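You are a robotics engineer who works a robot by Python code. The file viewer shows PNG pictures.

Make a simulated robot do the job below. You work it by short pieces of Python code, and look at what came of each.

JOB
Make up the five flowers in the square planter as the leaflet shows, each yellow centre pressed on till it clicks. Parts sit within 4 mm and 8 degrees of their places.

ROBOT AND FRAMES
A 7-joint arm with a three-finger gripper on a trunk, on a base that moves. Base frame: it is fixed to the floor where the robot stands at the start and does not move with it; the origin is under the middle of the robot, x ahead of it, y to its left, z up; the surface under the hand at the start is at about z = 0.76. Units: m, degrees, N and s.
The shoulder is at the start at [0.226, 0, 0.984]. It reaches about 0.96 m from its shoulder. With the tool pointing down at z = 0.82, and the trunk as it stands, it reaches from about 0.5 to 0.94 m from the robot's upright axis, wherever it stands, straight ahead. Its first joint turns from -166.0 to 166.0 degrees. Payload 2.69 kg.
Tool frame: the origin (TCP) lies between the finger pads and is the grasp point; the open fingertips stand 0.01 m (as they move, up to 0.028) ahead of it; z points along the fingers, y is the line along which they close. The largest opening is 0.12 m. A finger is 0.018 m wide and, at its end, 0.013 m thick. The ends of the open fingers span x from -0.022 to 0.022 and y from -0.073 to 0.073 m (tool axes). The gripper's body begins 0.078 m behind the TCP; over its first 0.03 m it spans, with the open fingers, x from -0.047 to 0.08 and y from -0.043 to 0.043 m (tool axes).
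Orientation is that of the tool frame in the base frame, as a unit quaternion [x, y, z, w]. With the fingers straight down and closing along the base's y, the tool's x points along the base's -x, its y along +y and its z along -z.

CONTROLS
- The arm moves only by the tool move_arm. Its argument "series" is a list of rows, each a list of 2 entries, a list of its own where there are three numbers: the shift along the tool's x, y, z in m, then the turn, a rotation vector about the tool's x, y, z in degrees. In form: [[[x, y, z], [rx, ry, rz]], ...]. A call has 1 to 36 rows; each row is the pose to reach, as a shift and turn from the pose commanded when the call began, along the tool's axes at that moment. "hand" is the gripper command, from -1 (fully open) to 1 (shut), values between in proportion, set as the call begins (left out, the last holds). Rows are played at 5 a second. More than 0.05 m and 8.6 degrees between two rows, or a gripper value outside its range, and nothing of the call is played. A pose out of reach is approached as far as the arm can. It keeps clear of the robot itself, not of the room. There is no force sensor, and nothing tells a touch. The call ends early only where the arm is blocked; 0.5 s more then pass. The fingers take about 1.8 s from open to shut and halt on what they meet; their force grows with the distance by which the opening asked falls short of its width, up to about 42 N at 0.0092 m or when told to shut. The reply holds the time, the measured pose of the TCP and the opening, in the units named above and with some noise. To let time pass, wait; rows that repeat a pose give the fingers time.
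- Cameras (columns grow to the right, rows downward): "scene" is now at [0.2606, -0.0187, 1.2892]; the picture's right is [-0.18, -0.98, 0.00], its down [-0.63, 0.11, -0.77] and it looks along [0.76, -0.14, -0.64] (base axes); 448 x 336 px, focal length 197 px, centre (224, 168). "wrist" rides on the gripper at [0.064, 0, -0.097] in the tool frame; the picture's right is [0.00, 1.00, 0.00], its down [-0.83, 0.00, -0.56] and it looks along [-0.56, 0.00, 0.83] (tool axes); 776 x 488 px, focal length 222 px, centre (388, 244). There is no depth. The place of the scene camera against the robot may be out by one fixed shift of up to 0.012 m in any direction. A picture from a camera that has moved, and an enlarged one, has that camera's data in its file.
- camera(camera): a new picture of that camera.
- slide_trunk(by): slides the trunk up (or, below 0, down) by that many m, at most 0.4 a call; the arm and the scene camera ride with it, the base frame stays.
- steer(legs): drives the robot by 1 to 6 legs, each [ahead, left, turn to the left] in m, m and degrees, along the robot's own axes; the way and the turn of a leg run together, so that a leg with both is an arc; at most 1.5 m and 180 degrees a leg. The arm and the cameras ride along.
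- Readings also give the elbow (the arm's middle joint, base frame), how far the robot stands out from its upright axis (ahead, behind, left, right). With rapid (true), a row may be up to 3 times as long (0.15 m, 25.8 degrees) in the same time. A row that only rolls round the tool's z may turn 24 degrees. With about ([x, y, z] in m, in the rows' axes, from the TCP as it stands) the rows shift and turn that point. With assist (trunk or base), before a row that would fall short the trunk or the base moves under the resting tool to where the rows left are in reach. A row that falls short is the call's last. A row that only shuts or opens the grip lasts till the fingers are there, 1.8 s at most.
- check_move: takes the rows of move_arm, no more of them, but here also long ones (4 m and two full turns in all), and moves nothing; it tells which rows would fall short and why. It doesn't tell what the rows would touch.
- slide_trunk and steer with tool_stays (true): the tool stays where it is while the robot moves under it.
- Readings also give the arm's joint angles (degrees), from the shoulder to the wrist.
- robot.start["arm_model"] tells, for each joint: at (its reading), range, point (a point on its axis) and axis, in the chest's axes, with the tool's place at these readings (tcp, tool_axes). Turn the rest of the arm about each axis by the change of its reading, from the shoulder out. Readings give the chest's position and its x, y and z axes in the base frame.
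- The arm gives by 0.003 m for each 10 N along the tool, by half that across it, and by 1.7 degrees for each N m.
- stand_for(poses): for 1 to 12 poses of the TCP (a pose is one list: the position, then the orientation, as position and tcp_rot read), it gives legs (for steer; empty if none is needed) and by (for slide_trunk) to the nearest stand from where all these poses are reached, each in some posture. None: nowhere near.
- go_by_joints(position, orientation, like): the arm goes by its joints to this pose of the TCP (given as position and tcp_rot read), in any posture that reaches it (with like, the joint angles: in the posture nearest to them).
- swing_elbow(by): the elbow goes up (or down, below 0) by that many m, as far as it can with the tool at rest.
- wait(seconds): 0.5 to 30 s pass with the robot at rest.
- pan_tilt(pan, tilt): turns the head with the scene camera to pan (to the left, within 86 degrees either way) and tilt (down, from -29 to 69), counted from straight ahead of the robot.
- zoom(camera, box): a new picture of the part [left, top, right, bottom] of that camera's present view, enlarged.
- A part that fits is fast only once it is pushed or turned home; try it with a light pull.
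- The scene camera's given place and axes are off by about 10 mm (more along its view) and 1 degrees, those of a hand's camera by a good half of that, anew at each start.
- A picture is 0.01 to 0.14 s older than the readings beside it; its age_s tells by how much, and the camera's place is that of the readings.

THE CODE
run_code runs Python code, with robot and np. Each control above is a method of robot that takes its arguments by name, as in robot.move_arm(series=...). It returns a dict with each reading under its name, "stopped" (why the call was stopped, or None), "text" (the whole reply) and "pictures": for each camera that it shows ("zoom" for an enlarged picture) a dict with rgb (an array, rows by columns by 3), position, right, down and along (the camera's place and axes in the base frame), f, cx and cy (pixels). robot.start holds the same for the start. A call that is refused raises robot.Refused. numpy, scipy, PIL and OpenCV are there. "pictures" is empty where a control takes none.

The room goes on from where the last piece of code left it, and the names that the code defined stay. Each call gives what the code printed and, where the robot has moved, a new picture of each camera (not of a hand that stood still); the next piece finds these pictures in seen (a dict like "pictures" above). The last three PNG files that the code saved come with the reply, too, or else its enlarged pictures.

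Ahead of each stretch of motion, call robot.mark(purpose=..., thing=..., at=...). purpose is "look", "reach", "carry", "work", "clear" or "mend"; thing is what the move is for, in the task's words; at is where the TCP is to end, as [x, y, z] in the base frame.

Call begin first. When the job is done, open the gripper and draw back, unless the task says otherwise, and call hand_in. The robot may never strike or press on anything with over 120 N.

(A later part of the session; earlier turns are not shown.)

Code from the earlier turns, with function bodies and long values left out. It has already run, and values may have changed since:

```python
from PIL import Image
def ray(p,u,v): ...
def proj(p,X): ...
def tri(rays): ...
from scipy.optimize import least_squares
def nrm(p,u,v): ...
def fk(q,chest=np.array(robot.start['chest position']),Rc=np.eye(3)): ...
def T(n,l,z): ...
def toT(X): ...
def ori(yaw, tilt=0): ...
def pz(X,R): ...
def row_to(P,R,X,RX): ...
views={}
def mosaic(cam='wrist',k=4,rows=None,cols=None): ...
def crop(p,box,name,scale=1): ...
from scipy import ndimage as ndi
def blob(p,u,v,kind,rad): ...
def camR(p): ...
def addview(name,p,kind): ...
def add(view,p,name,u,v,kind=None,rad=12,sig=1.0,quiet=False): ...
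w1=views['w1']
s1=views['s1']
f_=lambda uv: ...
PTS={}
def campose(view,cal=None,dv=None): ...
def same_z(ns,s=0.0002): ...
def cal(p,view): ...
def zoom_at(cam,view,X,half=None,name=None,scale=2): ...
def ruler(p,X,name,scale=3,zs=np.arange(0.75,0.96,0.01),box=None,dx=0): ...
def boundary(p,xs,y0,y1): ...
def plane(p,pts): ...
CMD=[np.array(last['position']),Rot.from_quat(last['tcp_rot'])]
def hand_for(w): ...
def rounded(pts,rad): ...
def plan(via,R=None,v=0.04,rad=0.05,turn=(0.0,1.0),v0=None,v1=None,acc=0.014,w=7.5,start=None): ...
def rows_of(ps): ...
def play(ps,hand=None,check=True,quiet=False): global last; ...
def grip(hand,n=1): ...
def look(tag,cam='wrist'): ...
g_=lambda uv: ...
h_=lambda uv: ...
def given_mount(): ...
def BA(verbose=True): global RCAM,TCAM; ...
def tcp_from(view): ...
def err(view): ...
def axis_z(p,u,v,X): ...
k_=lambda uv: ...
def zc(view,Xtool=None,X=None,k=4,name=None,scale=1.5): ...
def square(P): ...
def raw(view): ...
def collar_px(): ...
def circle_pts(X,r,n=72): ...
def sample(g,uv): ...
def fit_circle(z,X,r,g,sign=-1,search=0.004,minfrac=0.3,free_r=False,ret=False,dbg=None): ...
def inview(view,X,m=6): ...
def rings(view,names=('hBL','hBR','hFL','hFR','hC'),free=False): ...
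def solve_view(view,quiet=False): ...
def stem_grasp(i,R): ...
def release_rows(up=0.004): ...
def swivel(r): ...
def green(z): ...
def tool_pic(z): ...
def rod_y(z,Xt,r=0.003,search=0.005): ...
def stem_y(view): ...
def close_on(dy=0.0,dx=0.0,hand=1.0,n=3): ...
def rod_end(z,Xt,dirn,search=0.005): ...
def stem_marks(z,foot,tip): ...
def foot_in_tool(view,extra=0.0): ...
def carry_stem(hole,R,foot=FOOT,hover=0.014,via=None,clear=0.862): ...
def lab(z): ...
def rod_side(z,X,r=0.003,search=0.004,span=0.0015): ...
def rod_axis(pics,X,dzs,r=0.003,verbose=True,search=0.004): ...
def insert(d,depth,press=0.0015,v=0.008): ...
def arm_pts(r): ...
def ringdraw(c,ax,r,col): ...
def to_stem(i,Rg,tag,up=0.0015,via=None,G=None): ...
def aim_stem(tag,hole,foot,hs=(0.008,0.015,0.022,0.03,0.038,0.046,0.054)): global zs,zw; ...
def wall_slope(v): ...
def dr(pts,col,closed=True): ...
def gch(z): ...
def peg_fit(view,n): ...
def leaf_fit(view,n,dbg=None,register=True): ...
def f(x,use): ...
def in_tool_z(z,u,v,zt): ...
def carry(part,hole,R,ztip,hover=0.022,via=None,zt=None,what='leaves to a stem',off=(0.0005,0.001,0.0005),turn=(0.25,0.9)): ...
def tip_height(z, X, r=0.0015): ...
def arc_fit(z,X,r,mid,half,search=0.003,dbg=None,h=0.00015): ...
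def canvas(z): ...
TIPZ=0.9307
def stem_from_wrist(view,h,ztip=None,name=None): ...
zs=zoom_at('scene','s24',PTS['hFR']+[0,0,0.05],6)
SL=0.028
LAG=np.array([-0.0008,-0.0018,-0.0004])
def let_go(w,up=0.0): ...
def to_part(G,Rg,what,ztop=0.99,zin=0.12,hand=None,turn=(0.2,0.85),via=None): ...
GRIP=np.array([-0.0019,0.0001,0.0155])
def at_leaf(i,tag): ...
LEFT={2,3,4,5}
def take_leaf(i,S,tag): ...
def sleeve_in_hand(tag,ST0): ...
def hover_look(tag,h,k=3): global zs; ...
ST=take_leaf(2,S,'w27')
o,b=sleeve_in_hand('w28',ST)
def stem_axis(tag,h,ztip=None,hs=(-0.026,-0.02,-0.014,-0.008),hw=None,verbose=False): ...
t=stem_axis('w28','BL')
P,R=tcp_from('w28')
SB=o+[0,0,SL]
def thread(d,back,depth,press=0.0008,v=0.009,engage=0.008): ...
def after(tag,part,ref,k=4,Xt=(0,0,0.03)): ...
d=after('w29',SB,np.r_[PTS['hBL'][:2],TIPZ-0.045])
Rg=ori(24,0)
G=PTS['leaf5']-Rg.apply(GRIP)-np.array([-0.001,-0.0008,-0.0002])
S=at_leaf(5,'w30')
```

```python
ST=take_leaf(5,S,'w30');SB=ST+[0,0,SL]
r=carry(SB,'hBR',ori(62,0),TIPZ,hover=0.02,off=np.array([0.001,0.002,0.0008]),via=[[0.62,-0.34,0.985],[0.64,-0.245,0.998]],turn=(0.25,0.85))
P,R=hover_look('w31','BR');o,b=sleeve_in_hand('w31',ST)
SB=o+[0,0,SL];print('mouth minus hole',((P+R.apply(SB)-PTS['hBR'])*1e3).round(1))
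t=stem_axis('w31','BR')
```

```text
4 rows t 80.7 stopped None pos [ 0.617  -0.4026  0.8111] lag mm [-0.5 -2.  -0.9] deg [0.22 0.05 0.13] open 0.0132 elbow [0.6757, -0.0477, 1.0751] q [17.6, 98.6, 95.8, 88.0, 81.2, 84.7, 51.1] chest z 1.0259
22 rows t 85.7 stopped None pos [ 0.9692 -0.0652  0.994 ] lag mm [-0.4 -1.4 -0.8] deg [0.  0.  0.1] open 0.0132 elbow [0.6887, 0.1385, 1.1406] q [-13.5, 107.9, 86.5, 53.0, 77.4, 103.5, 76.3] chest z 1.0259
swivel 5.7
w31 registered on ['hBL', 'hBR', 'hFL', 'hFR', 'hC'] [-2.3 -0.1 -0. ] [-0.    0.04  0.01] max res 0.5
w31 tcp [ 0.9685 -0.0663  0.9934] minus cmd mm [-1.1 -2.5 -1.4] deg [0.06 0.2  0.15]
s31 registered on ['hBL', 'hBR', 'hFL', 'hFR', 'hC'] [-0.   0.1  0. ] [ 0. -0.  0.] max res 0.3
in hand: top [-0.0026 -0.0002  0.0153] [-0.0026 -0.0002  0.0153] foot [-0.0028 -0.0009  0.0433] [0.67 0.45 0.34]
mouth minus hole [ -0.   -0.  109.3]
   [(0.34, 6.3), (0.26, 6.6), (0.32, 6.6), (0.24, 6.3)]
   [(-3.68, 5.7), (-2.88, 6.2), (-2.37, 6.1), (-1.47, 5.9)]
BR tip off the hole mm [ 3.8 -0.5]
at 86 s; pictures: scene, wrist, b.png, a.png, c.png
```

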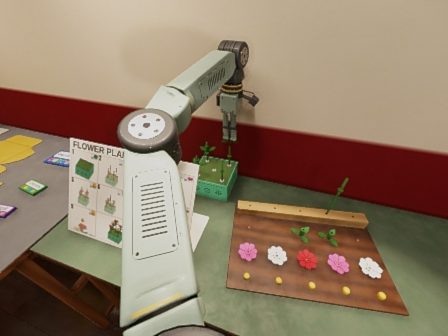

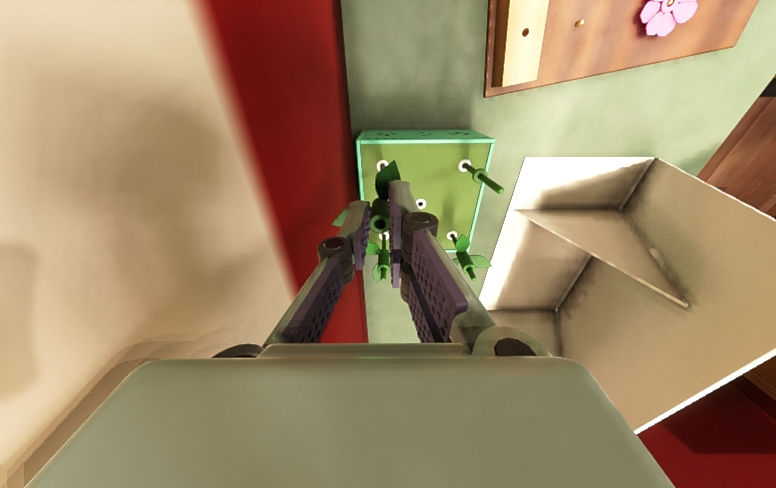

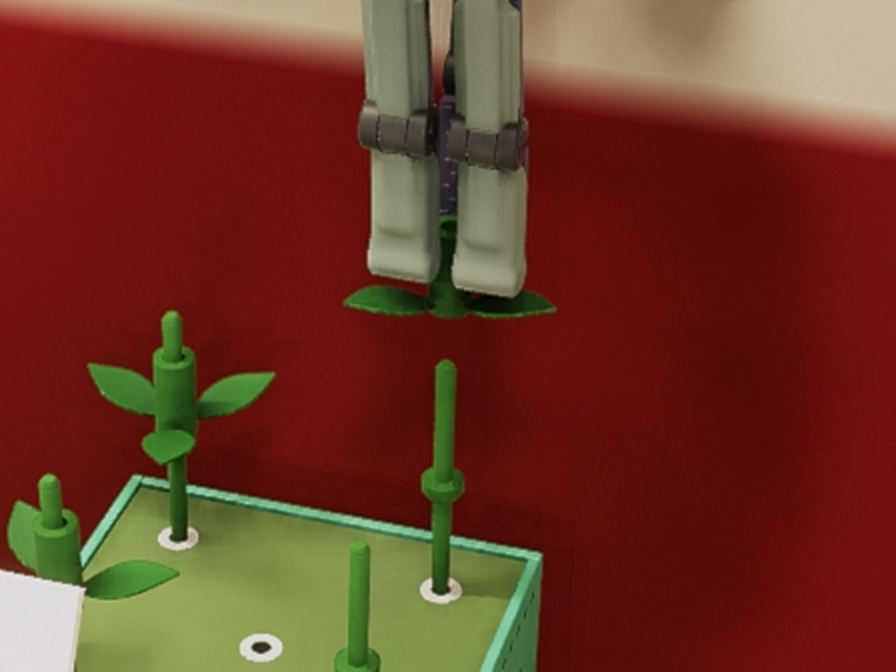

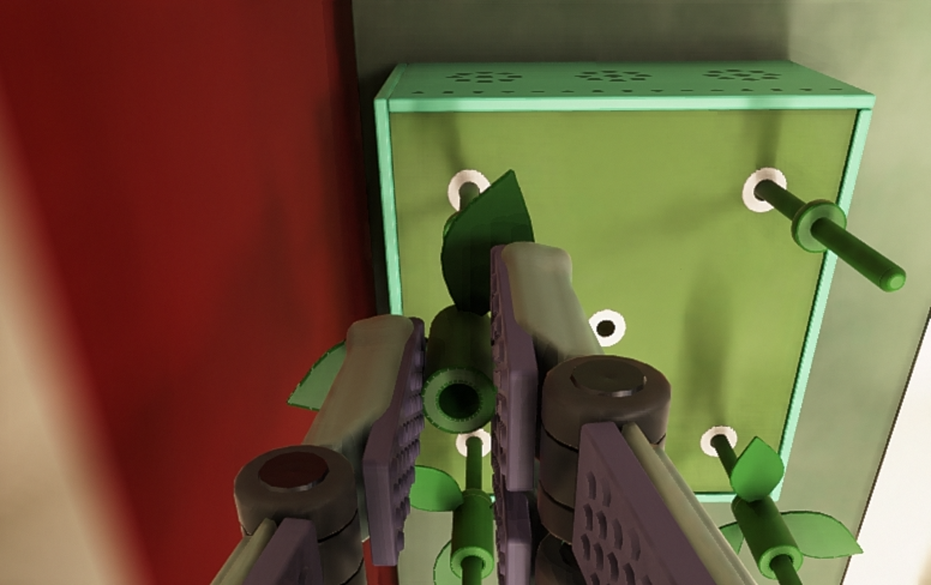

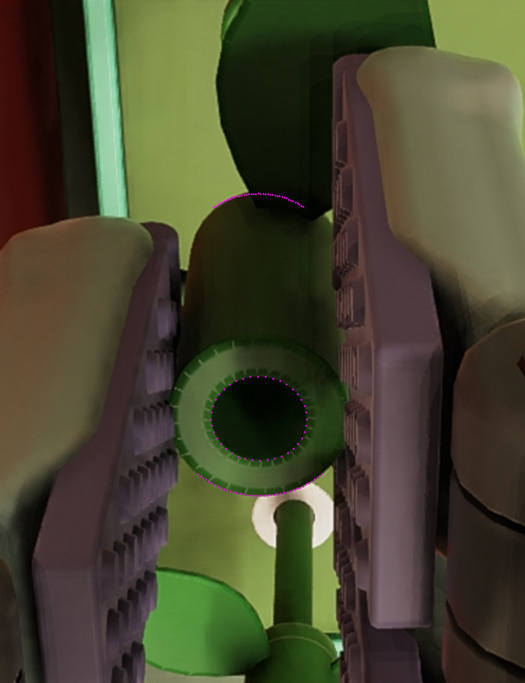

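```python
t=np.r_[PTS['hBR'][:2]+[0.0002,0.0003],TIPZ]
d=P+R.apply(SB)-t;print((d*1e3).round(1))
robot.mark(purpose='work',thing='leaves down the back-right stem',at=list(map(float,CMD[0]-d-[0,0,0.045])))
r=thread(d,t-PTS['hBR'],0.045)
d=after('w32',SB,np.r_[PTS['hBR'][:2],TIPZ-0.045])
t,c=stem_from_wrist('w31','FR') if False else (None,None)
```

```text
[-0.2 -0.3 19.4]
10 rows t 88.0 stopped None pos [ 0.9699 -0.0651  0.9293] lag mm [ 0.3 -1.3 -0.3] deg [-0.12  0.2   0.26] open 0.0132 elbow [0.6912, 0.1603, 1.1062] q [-16.3, 103.1, 88.3, 59.6, 79.3, 98.1, 73.5] chest z 1.0259
w32 registered on ['hBL', 'hFL', 'hFR'] [-0.6 -0.2 -0.5] [-0.01  0.02  0.  ] max res 0.5
w32 tcp [ 0.969  -0.0658  0.9297] minus cmd mm [-0.6 -2.   0. ] deg [-0.    0.18  0.19]
mouth minus place [0.5 0.4 0.6]
at 88 s; pictures: scene, wrist, a.png
```

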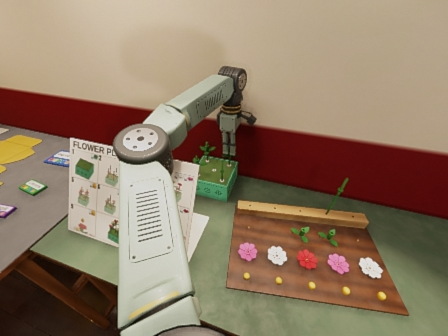

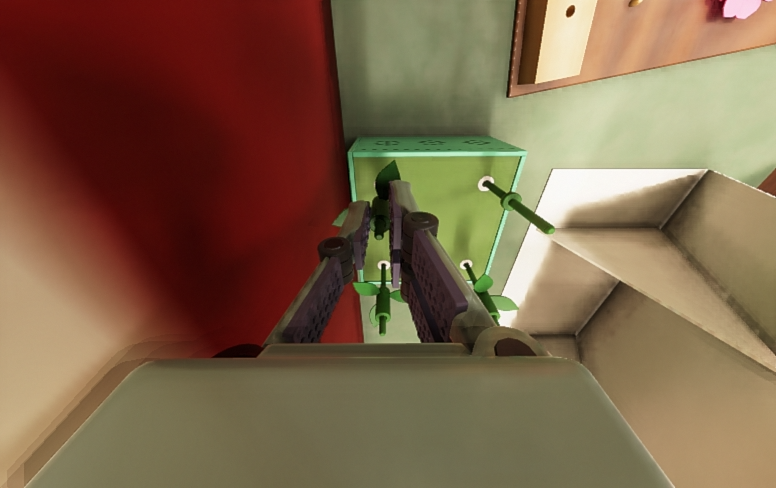

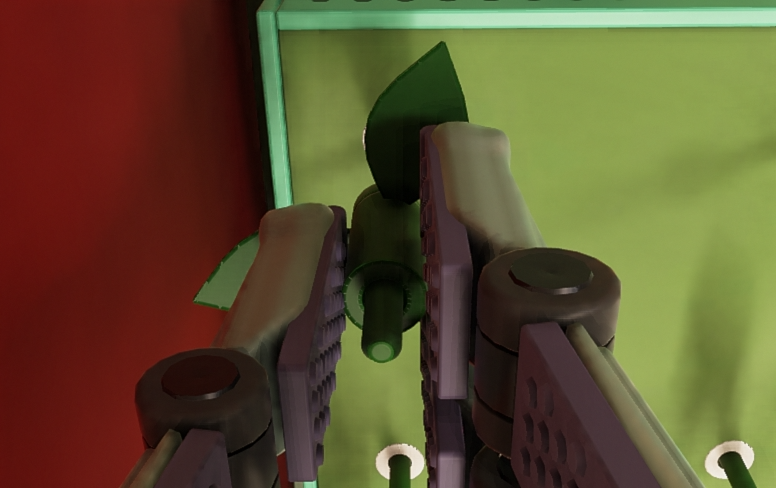

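```python
let_go(0.03)
Rg=ori(38,0);G=PTS['leaf3']-Rg.apply(GRIP)-np.array([-0.0012,-0.0016,-0.0002])
r=to_part(G,Rg,'fourth leaves',via=[[0.82,-0.14,0.995]],zin=0.15,turn=(0.25,0.85))
S=at_leaf(3,'w33')
```

```text
17 rows t 92.7 stopped None pos [ 0.6702 -0.2436  0.8117] lag mm [ 1.2 -2.4 -0.3] deg [ 0.07  0.15 -0.08] open 0.0299 elbow [0.7, 0.1158, 1.0822] q [-9.0, 99.3, 93.3, 110.3, 82.3, 83.8, 41.4] chest z 1.0259
swivel 9.7
leaf3 [ 0.8 -0.9  0. ] 3.62 0.74
leaf4 [ 0.7 -1.2  0. ] 3.58 1.0
peg3 [ 0.7 -0.8  0. ] 1.7 0.98
peg2 [ 0.9 -1.   0. ] 1.69 0.82
w33 registered on ['leaf3', 'leaf4', 'peg3', 'peg2'] [-0.7  1.  -0.3] [0.02 0.01 0.03] max res 0.7
w33 tcp [ 0.6698 -0.2432  0.8122] minus cmd mm [ 0.9 -2.   0.2] deg [ 0.1   0.1  -0.01]
sleeve top in tool [-0.0005  0.0016  0.0159]
at 93 s; pictures: scene, wrist, a.png
```

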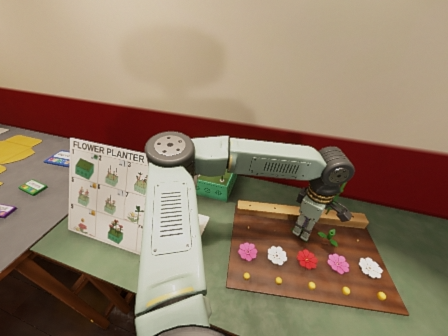

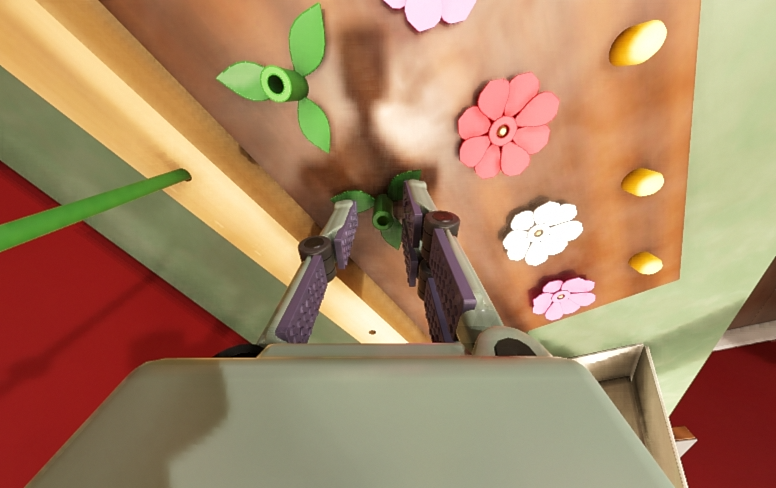

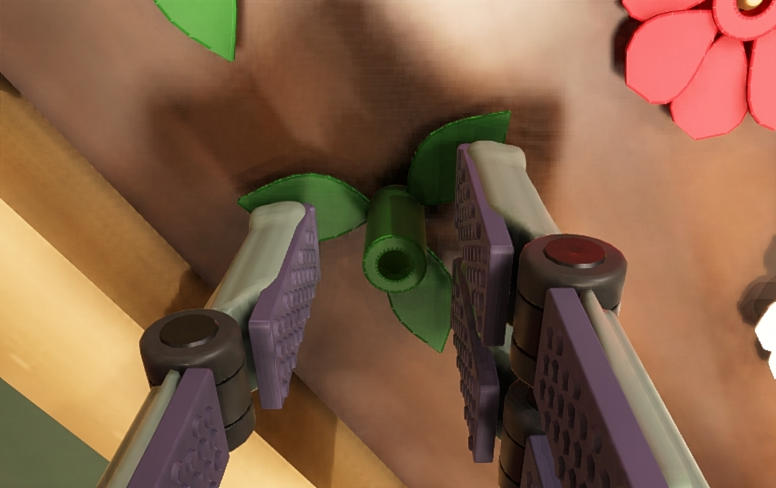

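```python
ST=take_leaf(3,S,'w33');SB=ST+[0,0,SL]
r=carry(SB,'hFR',ori(58.8,0),TIPZ,hover=0.023,off=np.array([0.0007-0.0036,0.002-0.0012,0.0008]))
P,R=hover_look('w34','FR');o,b=sleeve_in_hand('w34',ST)
SB=o+[0,0,SL];print('mouth minus hole',((P+R.apply(SB)-PTS['hFR'])*1e3).round(1))
t=stem_axis('w34','FR')
```

```text
4 rows t 93.5 stopped None pos [ 0.6678 -0.2427  0.8104] lag mm [ 0.9 -1.8 -1.6] deg [ 0.07  0.15 -0.08] open 0.0131 elbow [0.7028, 0.1152, 1.0845] q [-9.1, 99.4, 93.3, 110.7, 82.3, 83.7, 41.0] chest z 1.0259
17 rows t 97.4 stopped None pos [ 0.8828 -0.0232  0.9987] lag mm [ 0.3 -1.7  0.3] deg [0.36 0.07 0.28] open 0.0131 elbow [0.6522, 0.2411, 1.1429] q [-31.3, 108.2, 79.1, 82.4, 73.1, 102.9, 66.2] chest z 1.0259
swivel 4.1
w34 registered on ['hBL', 'hBR', 'hFR'] [-0.4  0.4 -0.2] [0.01 0.02 0.01] max res 0.2
w34 tcp [ 0.8816 -0.0241  0.9979] minus cmd mm [-0.9 -2.6 -0.5] deg [0.27 0.07 0.23]
s34 registered on ['hBL', 'hBR', 'hFL', 'hFR', 'hC'] [-0.  0. -0.] [ 0. -0. -0.] max res 0.2
in hand: top [-0.003  -0.0003  0.0159] [-0.0029 -0.0003  0.0159] foot [-0.0028 -0.0003  0.0439] [0.57 0.48 0.59]
mouth minus hole [ -3.4  -1.  113.1]
   [(-1.52, 6.0), (-1.65, 5.9), (-1.73, 5.7), (-1.82, 5.8)]
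   [(2.05, 6.2), (2.2, 6.2), (2.33, 6.2), (2.39, 5.8)]
FR tip off the hole mm [-4.2 -1.3]
at 97 s; pictures: scene, wrist, b.png, a.png, c.png
```

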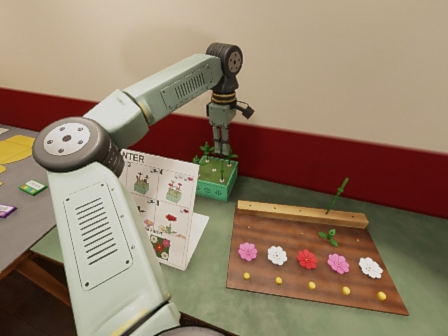

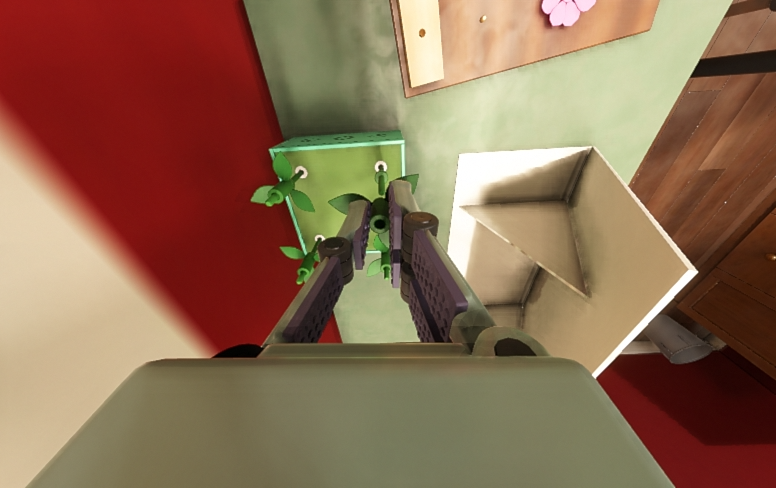

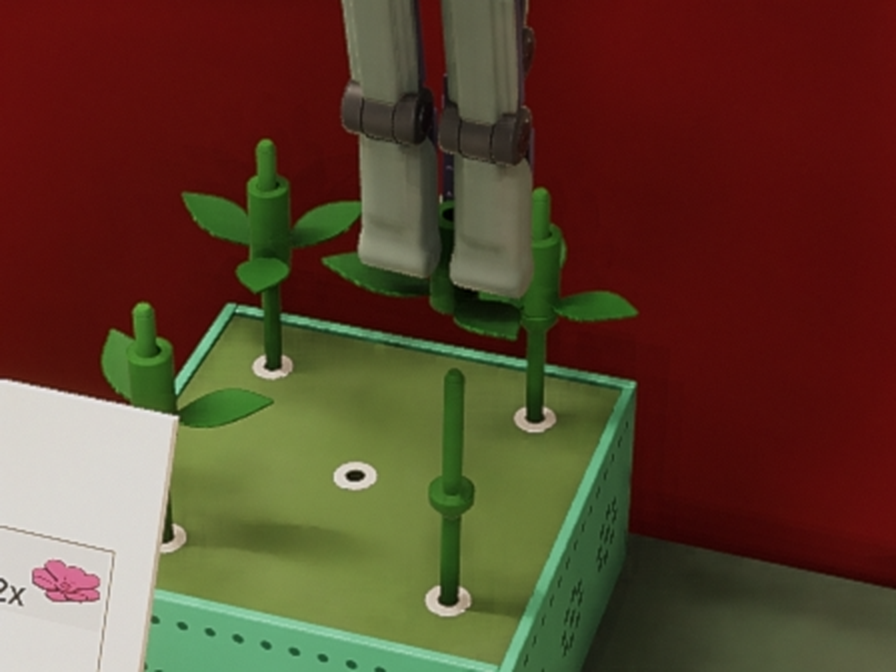

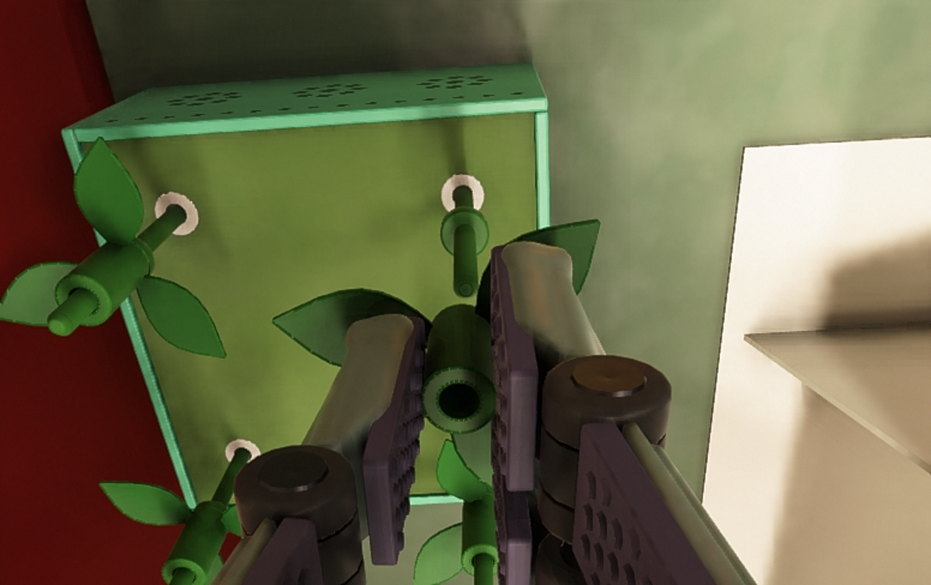

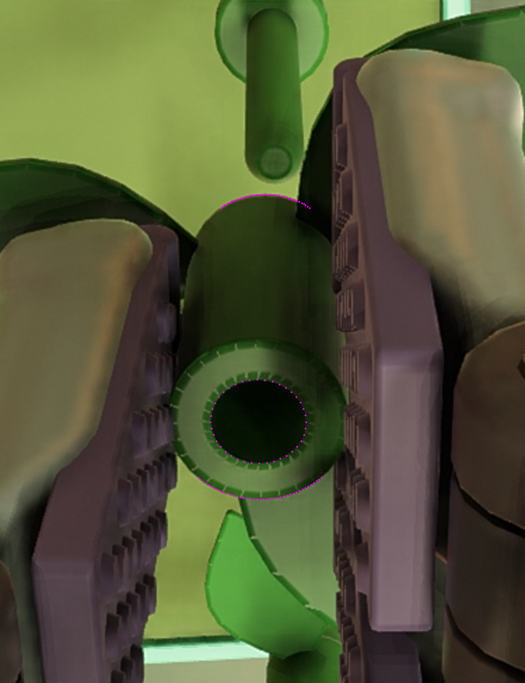

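```python
d=P+R.apply(SB)-t;print((d*1e3).round(1))
d[:2]*=0.6
robot.mark(purpose='work',thing='leaves down the front-right stem',at=list(map(float,CMD[0]-d-[0,0,0.045])))
r=thread(d,(t-PTS['hFR'])*0.87,0.045,engage=0.005)
d=after('w35',SB,np.r_[PTS['hFR'][:2],TIPZ-0.045])
# blossoms: petal tips from the stored views
crop(views['w1'],[1650,380,2100,680],'b.png',3)
crop(views['s1'],[940,950,1170,1080],'c.png',6)
```

```text
[ 0.9  0.3 23.3]
11 rows t 100.0 stopped None pos [ 0.8839 -0.0222  0.9295] lag mm [-1.8 -1.6  0.1] deg [ 0.16 -0.04  0.28] open 0.0131 elbow [0.6559, 0.2543, 1.1132] q [-32.9, 103.1, 83.1, 87.5, 77.2, 97.4, 64.7] chest z 1.026
w35 registered on ['hBL', 'hBR', 'hFL', 'hFR'] [-1.2 -0.7 -1.4] [-0.02  0.04 -0.01] max res 0.5
w35 tcp [ 0.8837 -0.0226  0.9296] minus cmd mm [-2.  -2.   0.2] deg [0.2  0.05 0.2 ]
mouth minus place [-1.3  0.5 -0.1]
at 100 s; pictures: scene, wrist, a.png, b.png, c.png
```

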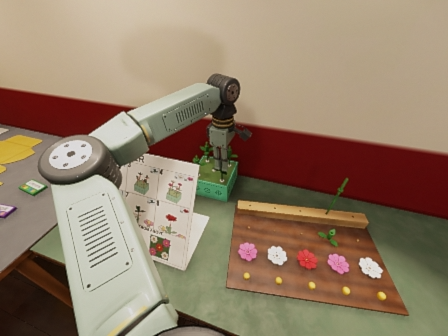

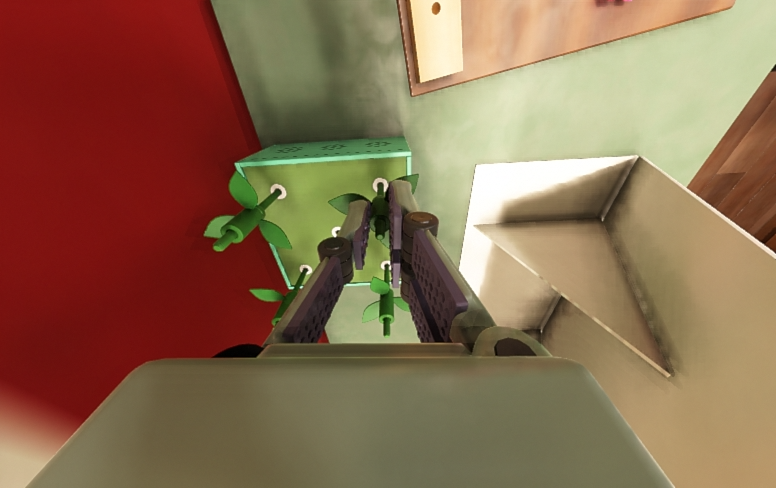

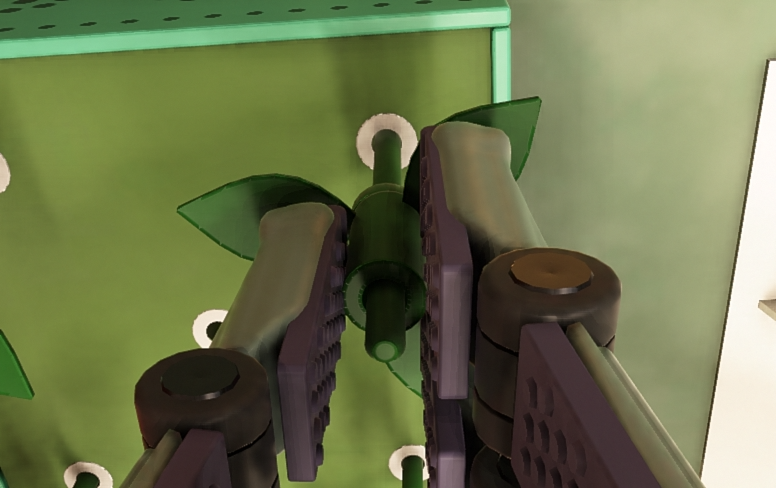

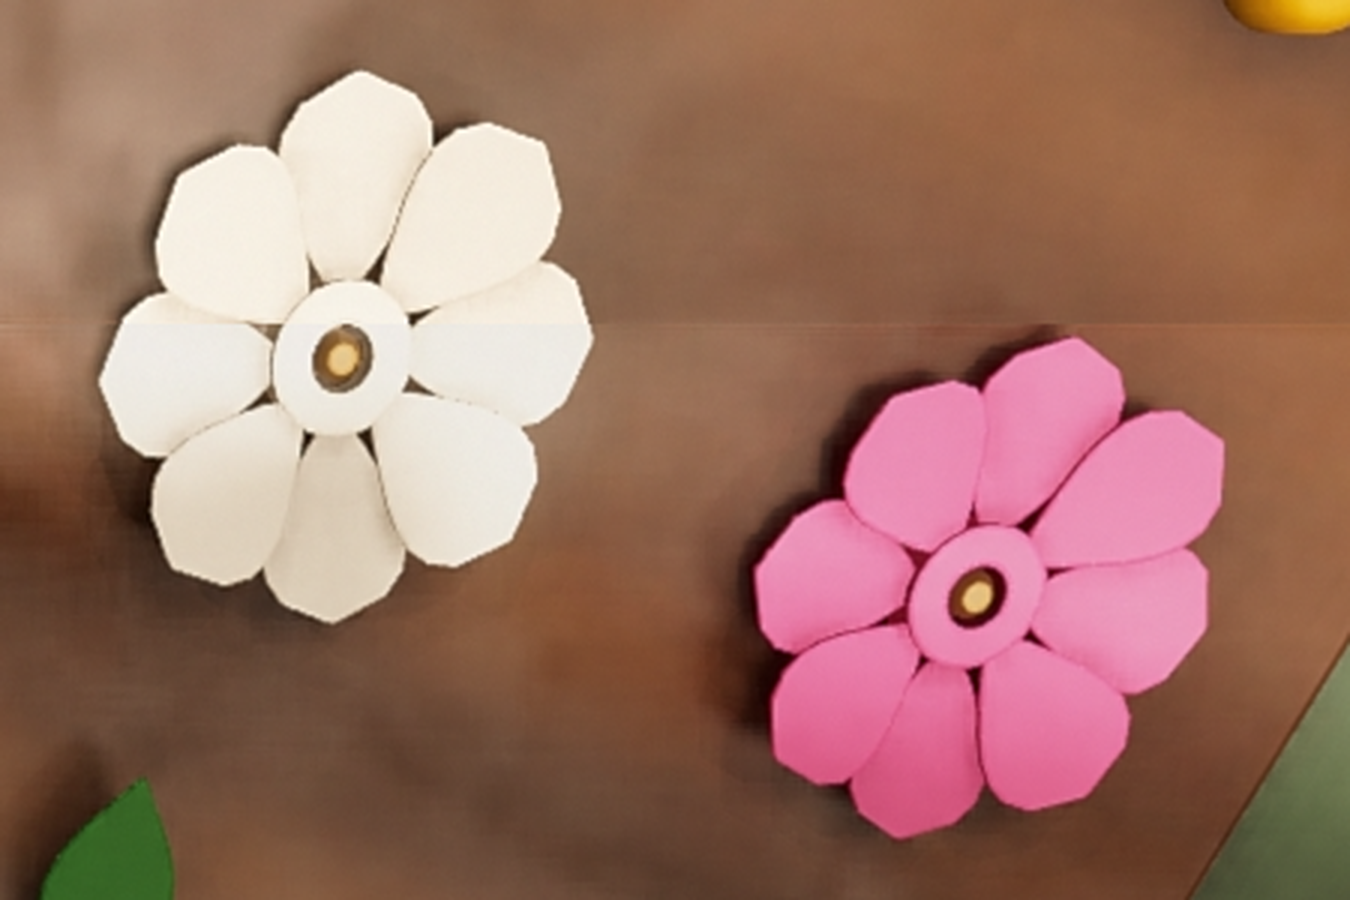

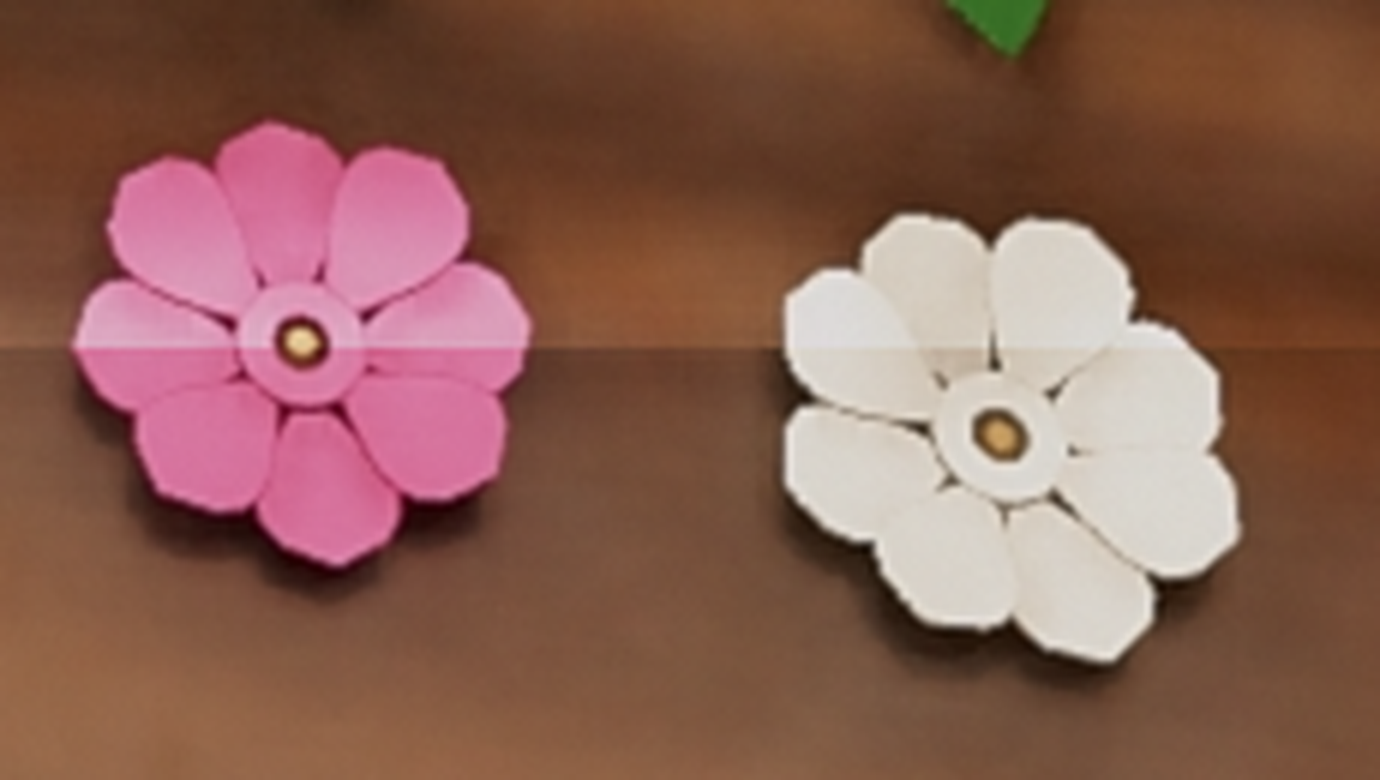

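```python
cw,cs=cal(w1,'w1'),cal(s1,'s1')
for a,b in [((361,70),(1112,664)),((546,141),(915,617)),((594,339),(786,470)),((512,541),(786,295)),((330,624),(893,216)),((167,567),(1090,222)),((99,382),(1220,375)),((176,175),(1242,528))]:
    X,res=tri([ray(cw,1650+a[0]/3,380+a[1]/3),ray(cs,940+b[0]/6,950+b[1]/6)]);v=X-PTS['peg2']
    print(round(np.degrees(np.arctan2(v[1],v[0]))%360,1),round(np.hypot(*v[:2]),4),round(X[2],4),round(res[0],4))
# plan views of the five blossoms from w1, at the petals' height
tiles=[]
for i in range(1,6):
    g=np.linspace(-0.034,0.034,272);U,V=np.meshgrid(g,g);C=PTS[f'peg{i}']
    X=np.stack([C[0]-V,C[1]-U,0*U+0.779],-1);uv=proj(cw,X)
    tiles.append(np.stack([sample(w1['rgb'][...,c].astype(float),uv) for c in range(3)],-1))
Image.fromarray(np.hstack(tiles).astype(np.uint8)).save('a.png')
c=cal(views['w27'],'w27')
for i in (2,3):
    for zz in (0.772,0.774,0.776,0.778):
        o=fit_circle(cw,np.r_[PTS[f'peg{i}'][:2],zz],0.0036,gch(cw),1,search=0.002,free_r=True)
        if o: print(i,zz,((o[0]-PTS[f'peg{i}'])*1e3).round(1),round(o[1]*1e3,2))
z=cal(views['w21'],'w21');crop(views['w21'],[450,75,570,200],'b.png',6)
```

```text
184.0 0.0282 0.7774 0.0004
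137.6 0.0284 0.7801 0.0004
93.6 0.028 0.78 0.0004
48.9 0.0283 0.7821 0.0
4.9 0.029 0.7762 0.0002
318.1 0.0285 0.7822 0.0001
274.0 0.0283 0.7784 0.0004
230.0 0.0283 0.7823 0.0001
2 0.772 [ 0.7  1.1 -4.3] 3.51
2 0.774 [ 0.5  0.7 -2.3] 3.49
2 0.776 [ 0.3  0.3 -0.3] 3.47
2 0.778 [ 0.1 -0.2  1.7] 3.45
3 0.772 [-0.1 -0.5 -4.3] 3.52
3 0.774 [-0.1 -0.5 -2.3] 3.51
3 0.776 [-0.2 -0.4 -0.3] 3.48
3 0.778 [-0.2 -0.4  1.7] 3.44
at 100 s; pictures: a.png, b.png
```

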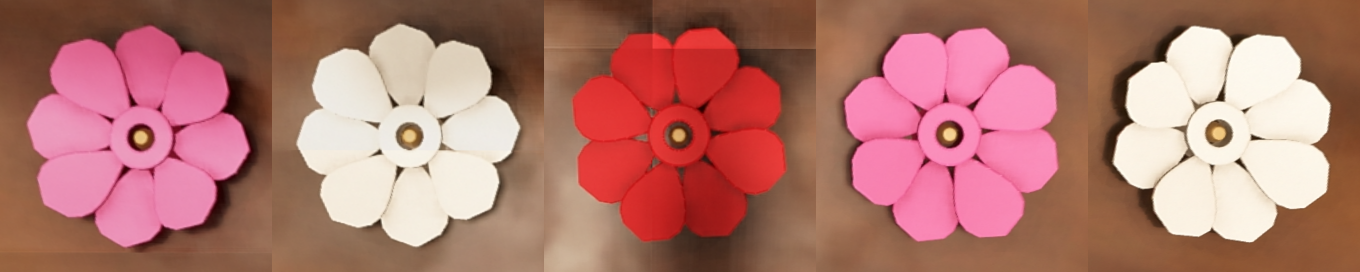

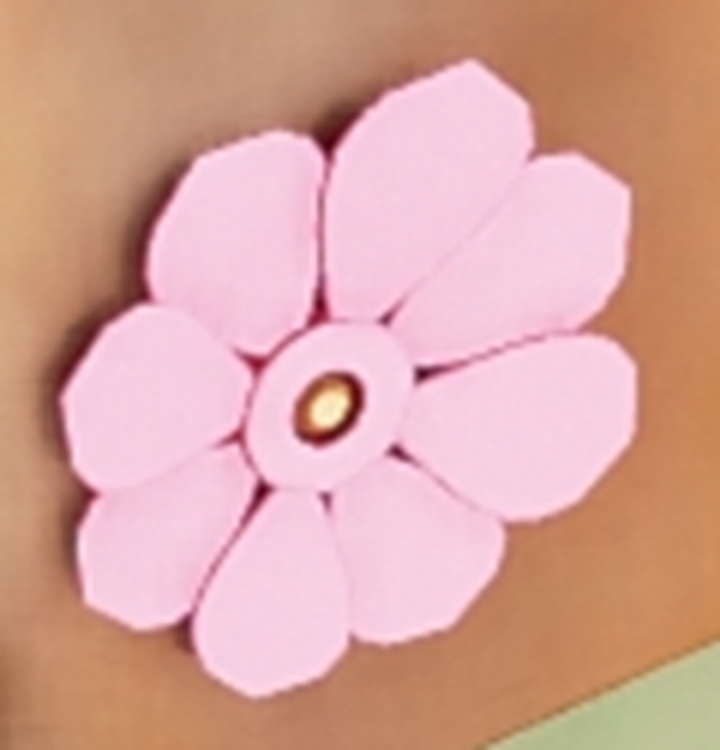

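```python
def petal_yaw(z,C,zp,name=None):
    a=np.radians(np.arange(0,360,1.5));rs=np.arange(0.018,0.033,0.0001)
    X=np.stack([C[0]+np.outer(np.cos(a),rs),C[1]+np.outer(np.sin(a),rs),np.full((len(a),len(rs)),zp)],-1);uv=proj(z,X)
    L=lab(z);pr=np.array([sample(c,uv) for c in L]);d=np.sqrt((np.gradient(ndi.gaussian_filter1d(pr,2,axis=2),axis=2)**2).sum(0))
    r=rs[d.argmax(1)];c=((r-r.mean())*np.exp(8j*a)).sum();return (np.degrees(np.angle(c))/8)%45
PET={i:petal_yaw(cw,PTS[f'peg{i}'],0.780) for i in range(1,6)};print({k:round(v,1) for k,v in PET.items()},[round(petal_yaw(cs,PTS[f'peg{i}'],0.780),1) for i in range(1,6)])
def tip_scene(st,h,ztip=None,z=None):
    ztip=ztip or TIPZ;X=np.r_[PTS['h'+h][:2],ztip];z=z or zoom_at('scene',st,X-[0,0,0.02],6)
    o=[rod_side(z,X+[0,0,dz],0.003,0.005,span=0.001) for dz in (-0.006,-0.008,-0.010)]
    n=o[0][1];lat=np.median([n@(q[0]-X) for q in o]);X1=X+n*lat
    g=lab(z);ss=np.arange(-0.0045,0.006,0.00005)
    pr=np.array([sample(c,proj(z,X1+ss[:,None]*np.array([0,0,1.]))) for c in g]);d=np.sqrt((np.gradient(ndi.gaussian_filter1d(pr,3,axis=1),axis=1)**2).sum(0))
    v=X1-z['position'];tn=abs(v[2])/np.hypot(*v[:2]);rad=ss[np.argmax(d)]/tn-0.0017;u=np.r_[v[:2],0]/np.hypot(*v[:2])
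    X2=X1+u*rad;print(h,'scene: tip off the hole',((X2-X)[:2]*1e3).round(1),'widths',[round(float(q[2])*1e3,1) for q in o]);return X2
def tip_wrist(view,h,ztip=None,name=None):
    ztip=ztip or TIPZ;H=PTS['h'+h];X=np.r_[H[:2],ztip]
    z=zc(view,X=X,k=6);im=canvas(z);v=X-z['position'];hd_=np.degrees(np.arctan2(v[1],v[0]))
    t,s1_=arc_fit(z,X-[0,0,0.0028],0.00295,hd_,95,search=0.004,dbg=im)
    print(h,'wrist: tip off the hole',((t-H)[:2]*1e3).round(1),round(s1_,2))
    u,w=proj(z,t)*2
    return np.r_[t[:2],ztip],np.array(Image.fromarray(im).crop((int(u)-150,int(w)-150,int(u)+150,int(w)+150)))
look('s35','scene');rings('s35');solve_view('s35')
for h in ('FL','BL','BR'): tip_scene('s35',h)
for h in ('FL','BL','BR'): tip_scene('s34',h,z=zs)
ims=[tip_wrist('w35',h)[1] for h in ('FL','BR')];Image.fromarray(np.hstack(ims)).save('a.png')
```

```text
{1: np.float64(38.2), 2: np.float64(4.2), 3: np.float64(26.2), 4: np.float64(27.2), 5: np.float64(15.2)} [np.float64(38.1), np.float64(4.1), np.float64(25.8), np.float64(27.1), np.float64(15.3)]
s35 registered on ['hBL', 'hBR', 'hFL', 'hFR', 'hC'] [ 0.1  0.  -0. ] [-0. -0.  0.] max res 0.6
FL scene: tip off the hole [0.9 0.1] widths [6.2, 6.3, 5.2]
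BL scene: tip off the hole [-0.3 -1.5] widths [6.1, 6.1, 6.1]
BR scene: tip off the hole [-1.6  6.7] widths [5.2, 5.2, 5.4]
FL scene: tip off the hole [-0.7 -0.6] widths [6.2, 6.3, 6.3]
BL scene: tip off the hole [-0.8 -1.8] widths [6.1, 6.1, 6.1]
BR scene: tip off the hole [ 0.3 -0.1] widths [5.8, 5.8, 5.7]
FL wrist: tip off the hole [ 0.  -0.6] 0.38
BR wrist: tip off the hole [1.4 0.5] 0.5
at 100 s; pictures: a.png
```

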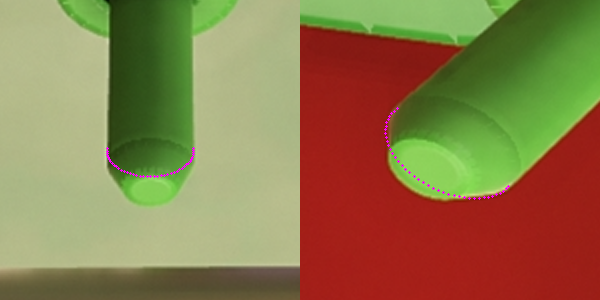

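```python
let_go(0.03)
BZ=0.7722;HUBTOP=0.7755;TRAY=0.768
BG=np.array([-0.0019,-0.0005,0.0275])
def blossom_grasp(i,R,z=BZ): return np.r_[PTS[f'peg{i}'][:2],z]-R.apply(BG)
def at_blossom(i,tag,zc_=BZ):
    look(tag)
    for j in (i,i+1,i-1):
        if 1<=j<=5 and j in BLEFT and inview(tag,PTS[f'peg{j}'],20): peg_fit(tag,f'peg{j}')
    if 4 in LEFT and inview(tag,PTS['leaf4'],25): leaf_fit(tag,'leaf4')
    solve_view(tag);P,R=err(tag)
    z=zc(tag,X=PTS[f'peg{i}'],k=6);o=fit_circle(z,np.r_[PTS[f'peg{i}'][:2],HUBTOP],0.0035,gch(z) if i in (2,5) else z['rgb'][...,0].astype(float),1,search=0.003,free_r=True)
    C=o[0] if o else PTS[f'peg{i}'];print('hub off peg',((C-PTS[f'peg{i}'])*1e3).round(1),o and round(o[1]*1e3,2))
    S=R.inv().apply(np.r_[C[:2],zc_]-P);print('blossom at fingertip level, in tool',S.round(4))
    zc(tag,[0,0,0.025],k=2.5,name='a.png',scale=1.3);return S
BLEFT={1,2,3,4,5}
Rg=ori(15.7,0);G=blossom_grasp(1,Rg)-np.array([-0.0006,-0.0018,-0.0002])
r=to_part(G,Rg,'pink blossom for the front left',via=[[0.77,-0.055,0.985]],zin=0.12,hand=hand_for(0.068))
S=at_blossom(1,'w36')
```

```text
14 rows t 104.2 stopped None pos [ 0.6371 -0.0539  0.7982] lag mm [-1.  -0.4 -1.7] deg [0.11 0.02 0.17] open 0.068 elbow [0.6382, 0.3076, 1.0416] q [-41.5, 92.9, 89.7, 137.1, 87.7, 88.3, 68.5] chest z 1.0259
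swivel 2.1
peg1 [1.6 0.8 0. ] 1.67 0.96
peg2 [1.5 0.  0. ] 1.7 0.97
w36 registered on ['peg1', 'peg2'] [-1.1 -0.5 -0.8] [-0.    0.02 -0.01] max res 0.5
w36 tcp [ 0.6371 -0.0541  0.7985] minus cmd mm [-1.  -0.6 -1.4] deg [0.25 0.08 0.19]
hub off peg [ 0.4  0.2 -0.8] 3.57
blossom at fingertip level, in tool [-0.0024 -0.0019  0.0263]
at 104 s; pictures: scene, wrist, a.png
```

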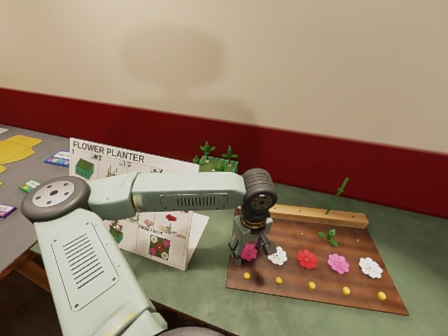

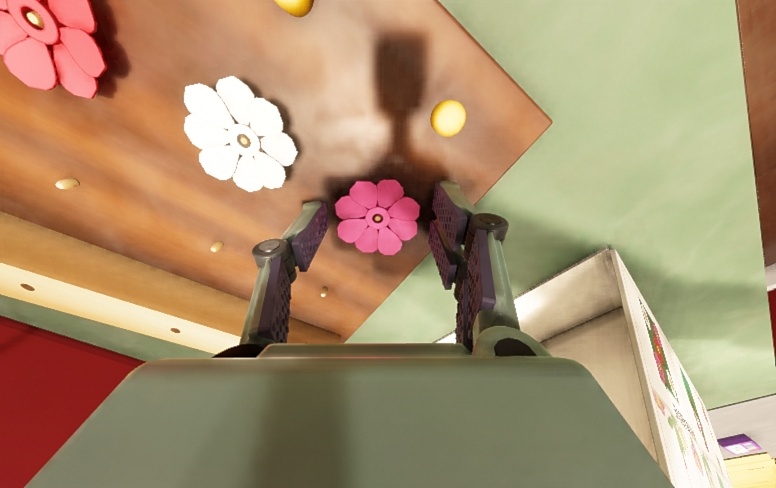

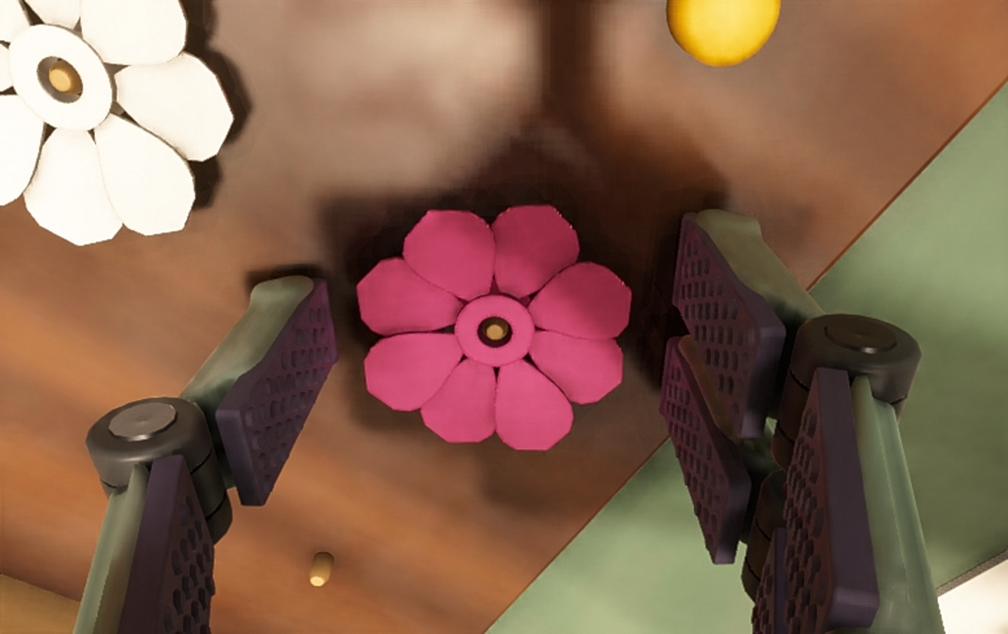

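```python
r=close_on(S[1]-BG[1],S[0]-BG[0],hand=hand_for(0.047),n=4)
look('w37');z=zc('w37',[0,0,0.022],k=4,name='a.png',scale=1.5)
```

```text
4 rows t 105.1 stopped None pos [ 0.6383 -0.0563  0.7988] lag mm [-0.7 -1.6 -1.1] deg [0.11 0.02 0.17] open 0.0517 elbow [0.6396, 0.3055, 1.0455] q [-41.3, 93.0, 89.5, 136.7, 87.5, 88.3, 68.6] chest z 1.0259
at 105 s; pictures: scene, wrist, a.png
```

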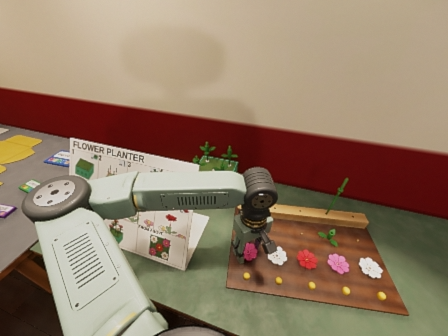

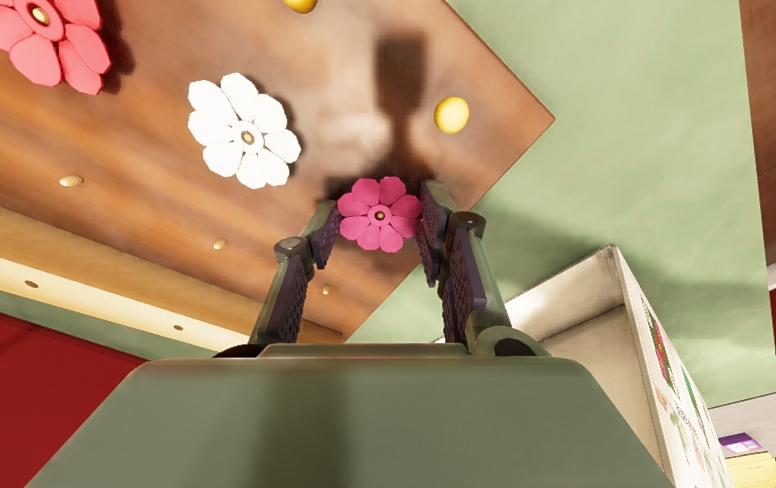

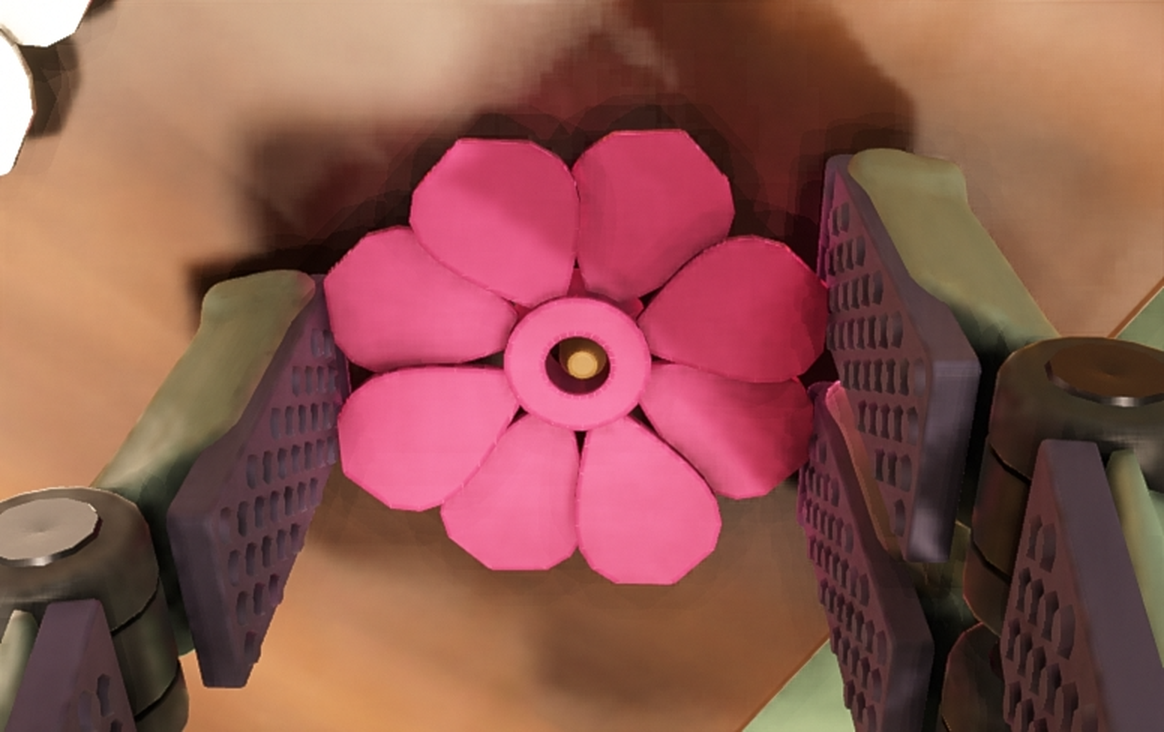

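```python
def hub_in_hand(tag,H0,Rg,ch=0,name='c.png'):
    """H0: expected hub top centre in tool; Rg: tool orientation at the grasp (the hub is level in that pose)"""
    z=zc(tag,H0,k=6);q=dict(z);M=Rg.as_matrix();q['position']=M@TCAM;q['right'],q['down'],q['along']=(M@RCAM).T
    im=canvas(z);X=M@H0
    a,s1_=arc_fit(q,X,0.0035,0,180,search=0.003,dbg=im);b,s2_=arc_fit(q,a,0.0078,0,180,search=0.001,dbg=im)
    o=fit_circle(q,a,0.0035,z['rgb'][...,ch].astype(float),1,search=0.001,free_r=True,minfrac=0.25)
    print('hub in hand',(M.T@a).round(4),(M.T@b).round(4),round(s1_,2),round(s2_,2),o and ((M.T@o[0]).round(4),round(o[1]*1e3,2)))
    Image.fromarray(im).resize((776,488)).save(name);return M.T@a
def held_blossom(i,tag,ch=0):
    look(tag)
    for j in (i,i+1,i-1):
        if 1<=j<=5 and j in BLEFT and inview(tag,PTS[f'peg{j}'],20): peg_fit(tag,f'peg{j}')
    solve_view(tag,quiet=True);P,R=err(tag);BLEFT.discard(i)
    H=hub_in_hand(tag,R.inv().apply(np.r_[PTS[f'peg{i}'][:2],HUBTOP]-P),R,ch)
    return H,H+R.inv().apply([0,0,TRAY-HUBTOP]),R
HT,HB,Rb=held_blossom(1,'w37');print(HT,HB)
r=carry(HB,'hFL',ori(-5,0),TIPZ,hover=0.014,off=np.array([0.0005,0.0013,0.0008]),via=[[0.68,-0.06,0.975],[0.80,-0.045,0.987]],zt=0.985,what='pink blossom to the front-left stem')
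def hover_blossom(tag,h,HT,HB,Rb,ztip=None,ch=0):
    global zs
    P,R=hover_look(tag,h,k=2.5);H=hub_in_hand(tag,HT,Rb,ch)
    M=P+R.apply(H+HB-HT);t=tip_scene('s'+tag[1:],h,ztip,z=zs)
    print('mouth minus hole',((M-PTS['h'+h])*1e3).round(1),'minus tip',((M-t)*1e3).round(1));return M-t,t,H+HB-HT
d,t,MB=hover_blossom('w38','FL',HT,HB,Rb)
```

```text
peg1 [ 1.4 -0.3  0. ] 1.66 1.0
peg2 [ 1.5 -0.4  0. ] 1.7 0.99
w37 tcp [ 0.6389 -0.0557  0.7997] minus cmd mm [-0.1 -1.  -0.2] deg [0.37 0.04 0.22]
hub in hand [-0.0011 -0.0006  0.0242] [-0.0008 -0.0006  0.0242] 0.72 0.42 (array([-0.0011, -0.0005,  0.0242]), np.float64(3.57))
[-0.00110569 -0.0005558   0.02419016] [-0.00109708 -0.00060381  0.03169   ]
17 rows t 109.0 stopped None pos [0.929  0.0632 0.977 ] lag mm [-0.5 -1.5 -0.2] deg [-0.22  0.24  0.19] open 0.0517 elbow [0.6505, 0.2731, 1.1206] q [-35.9, 104.1, 79.3, 75.0, 78.6, 103.8, 142.9] chest z 1.0262
swivel 0.2
w38 registered on ['hBR', 'hFL', 'hFR', 'hC'] [-1.3 -0.4 -0.3] [-0.01  0.03 -0.02] max res 0.5
w38 tcp [0.9291 0.0627 0.9764] minus cmd mm [-0.4 -1.9 -0.7] deg [-0.09  0.26  0.2 ]
s38 registered on ['hBL', 'hBR', 'hFL', 'hFR', 'hC'] [ 0.   0.1 -0.1] [0. 0. 0.] max res 0.5
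hub in hand [-0.0011 -0.0006  0.0242] [-0.0008 -0.0006  0.0242] 0.51 0.42 (array([-0.0011, -0.0005,  0.0242]), np.float64(3.58))
FL scene: tip off the hole [-0.6  0.2] widths [5.8, 6.0, 5.0]
mouth minus hole [-1.000e-01 -7.000e-01  1.039e+02] minus tip [ 0.5 -1.  14.1]
at 109 s; pictures: scene, wrist, b.png, a.png, c.png
```

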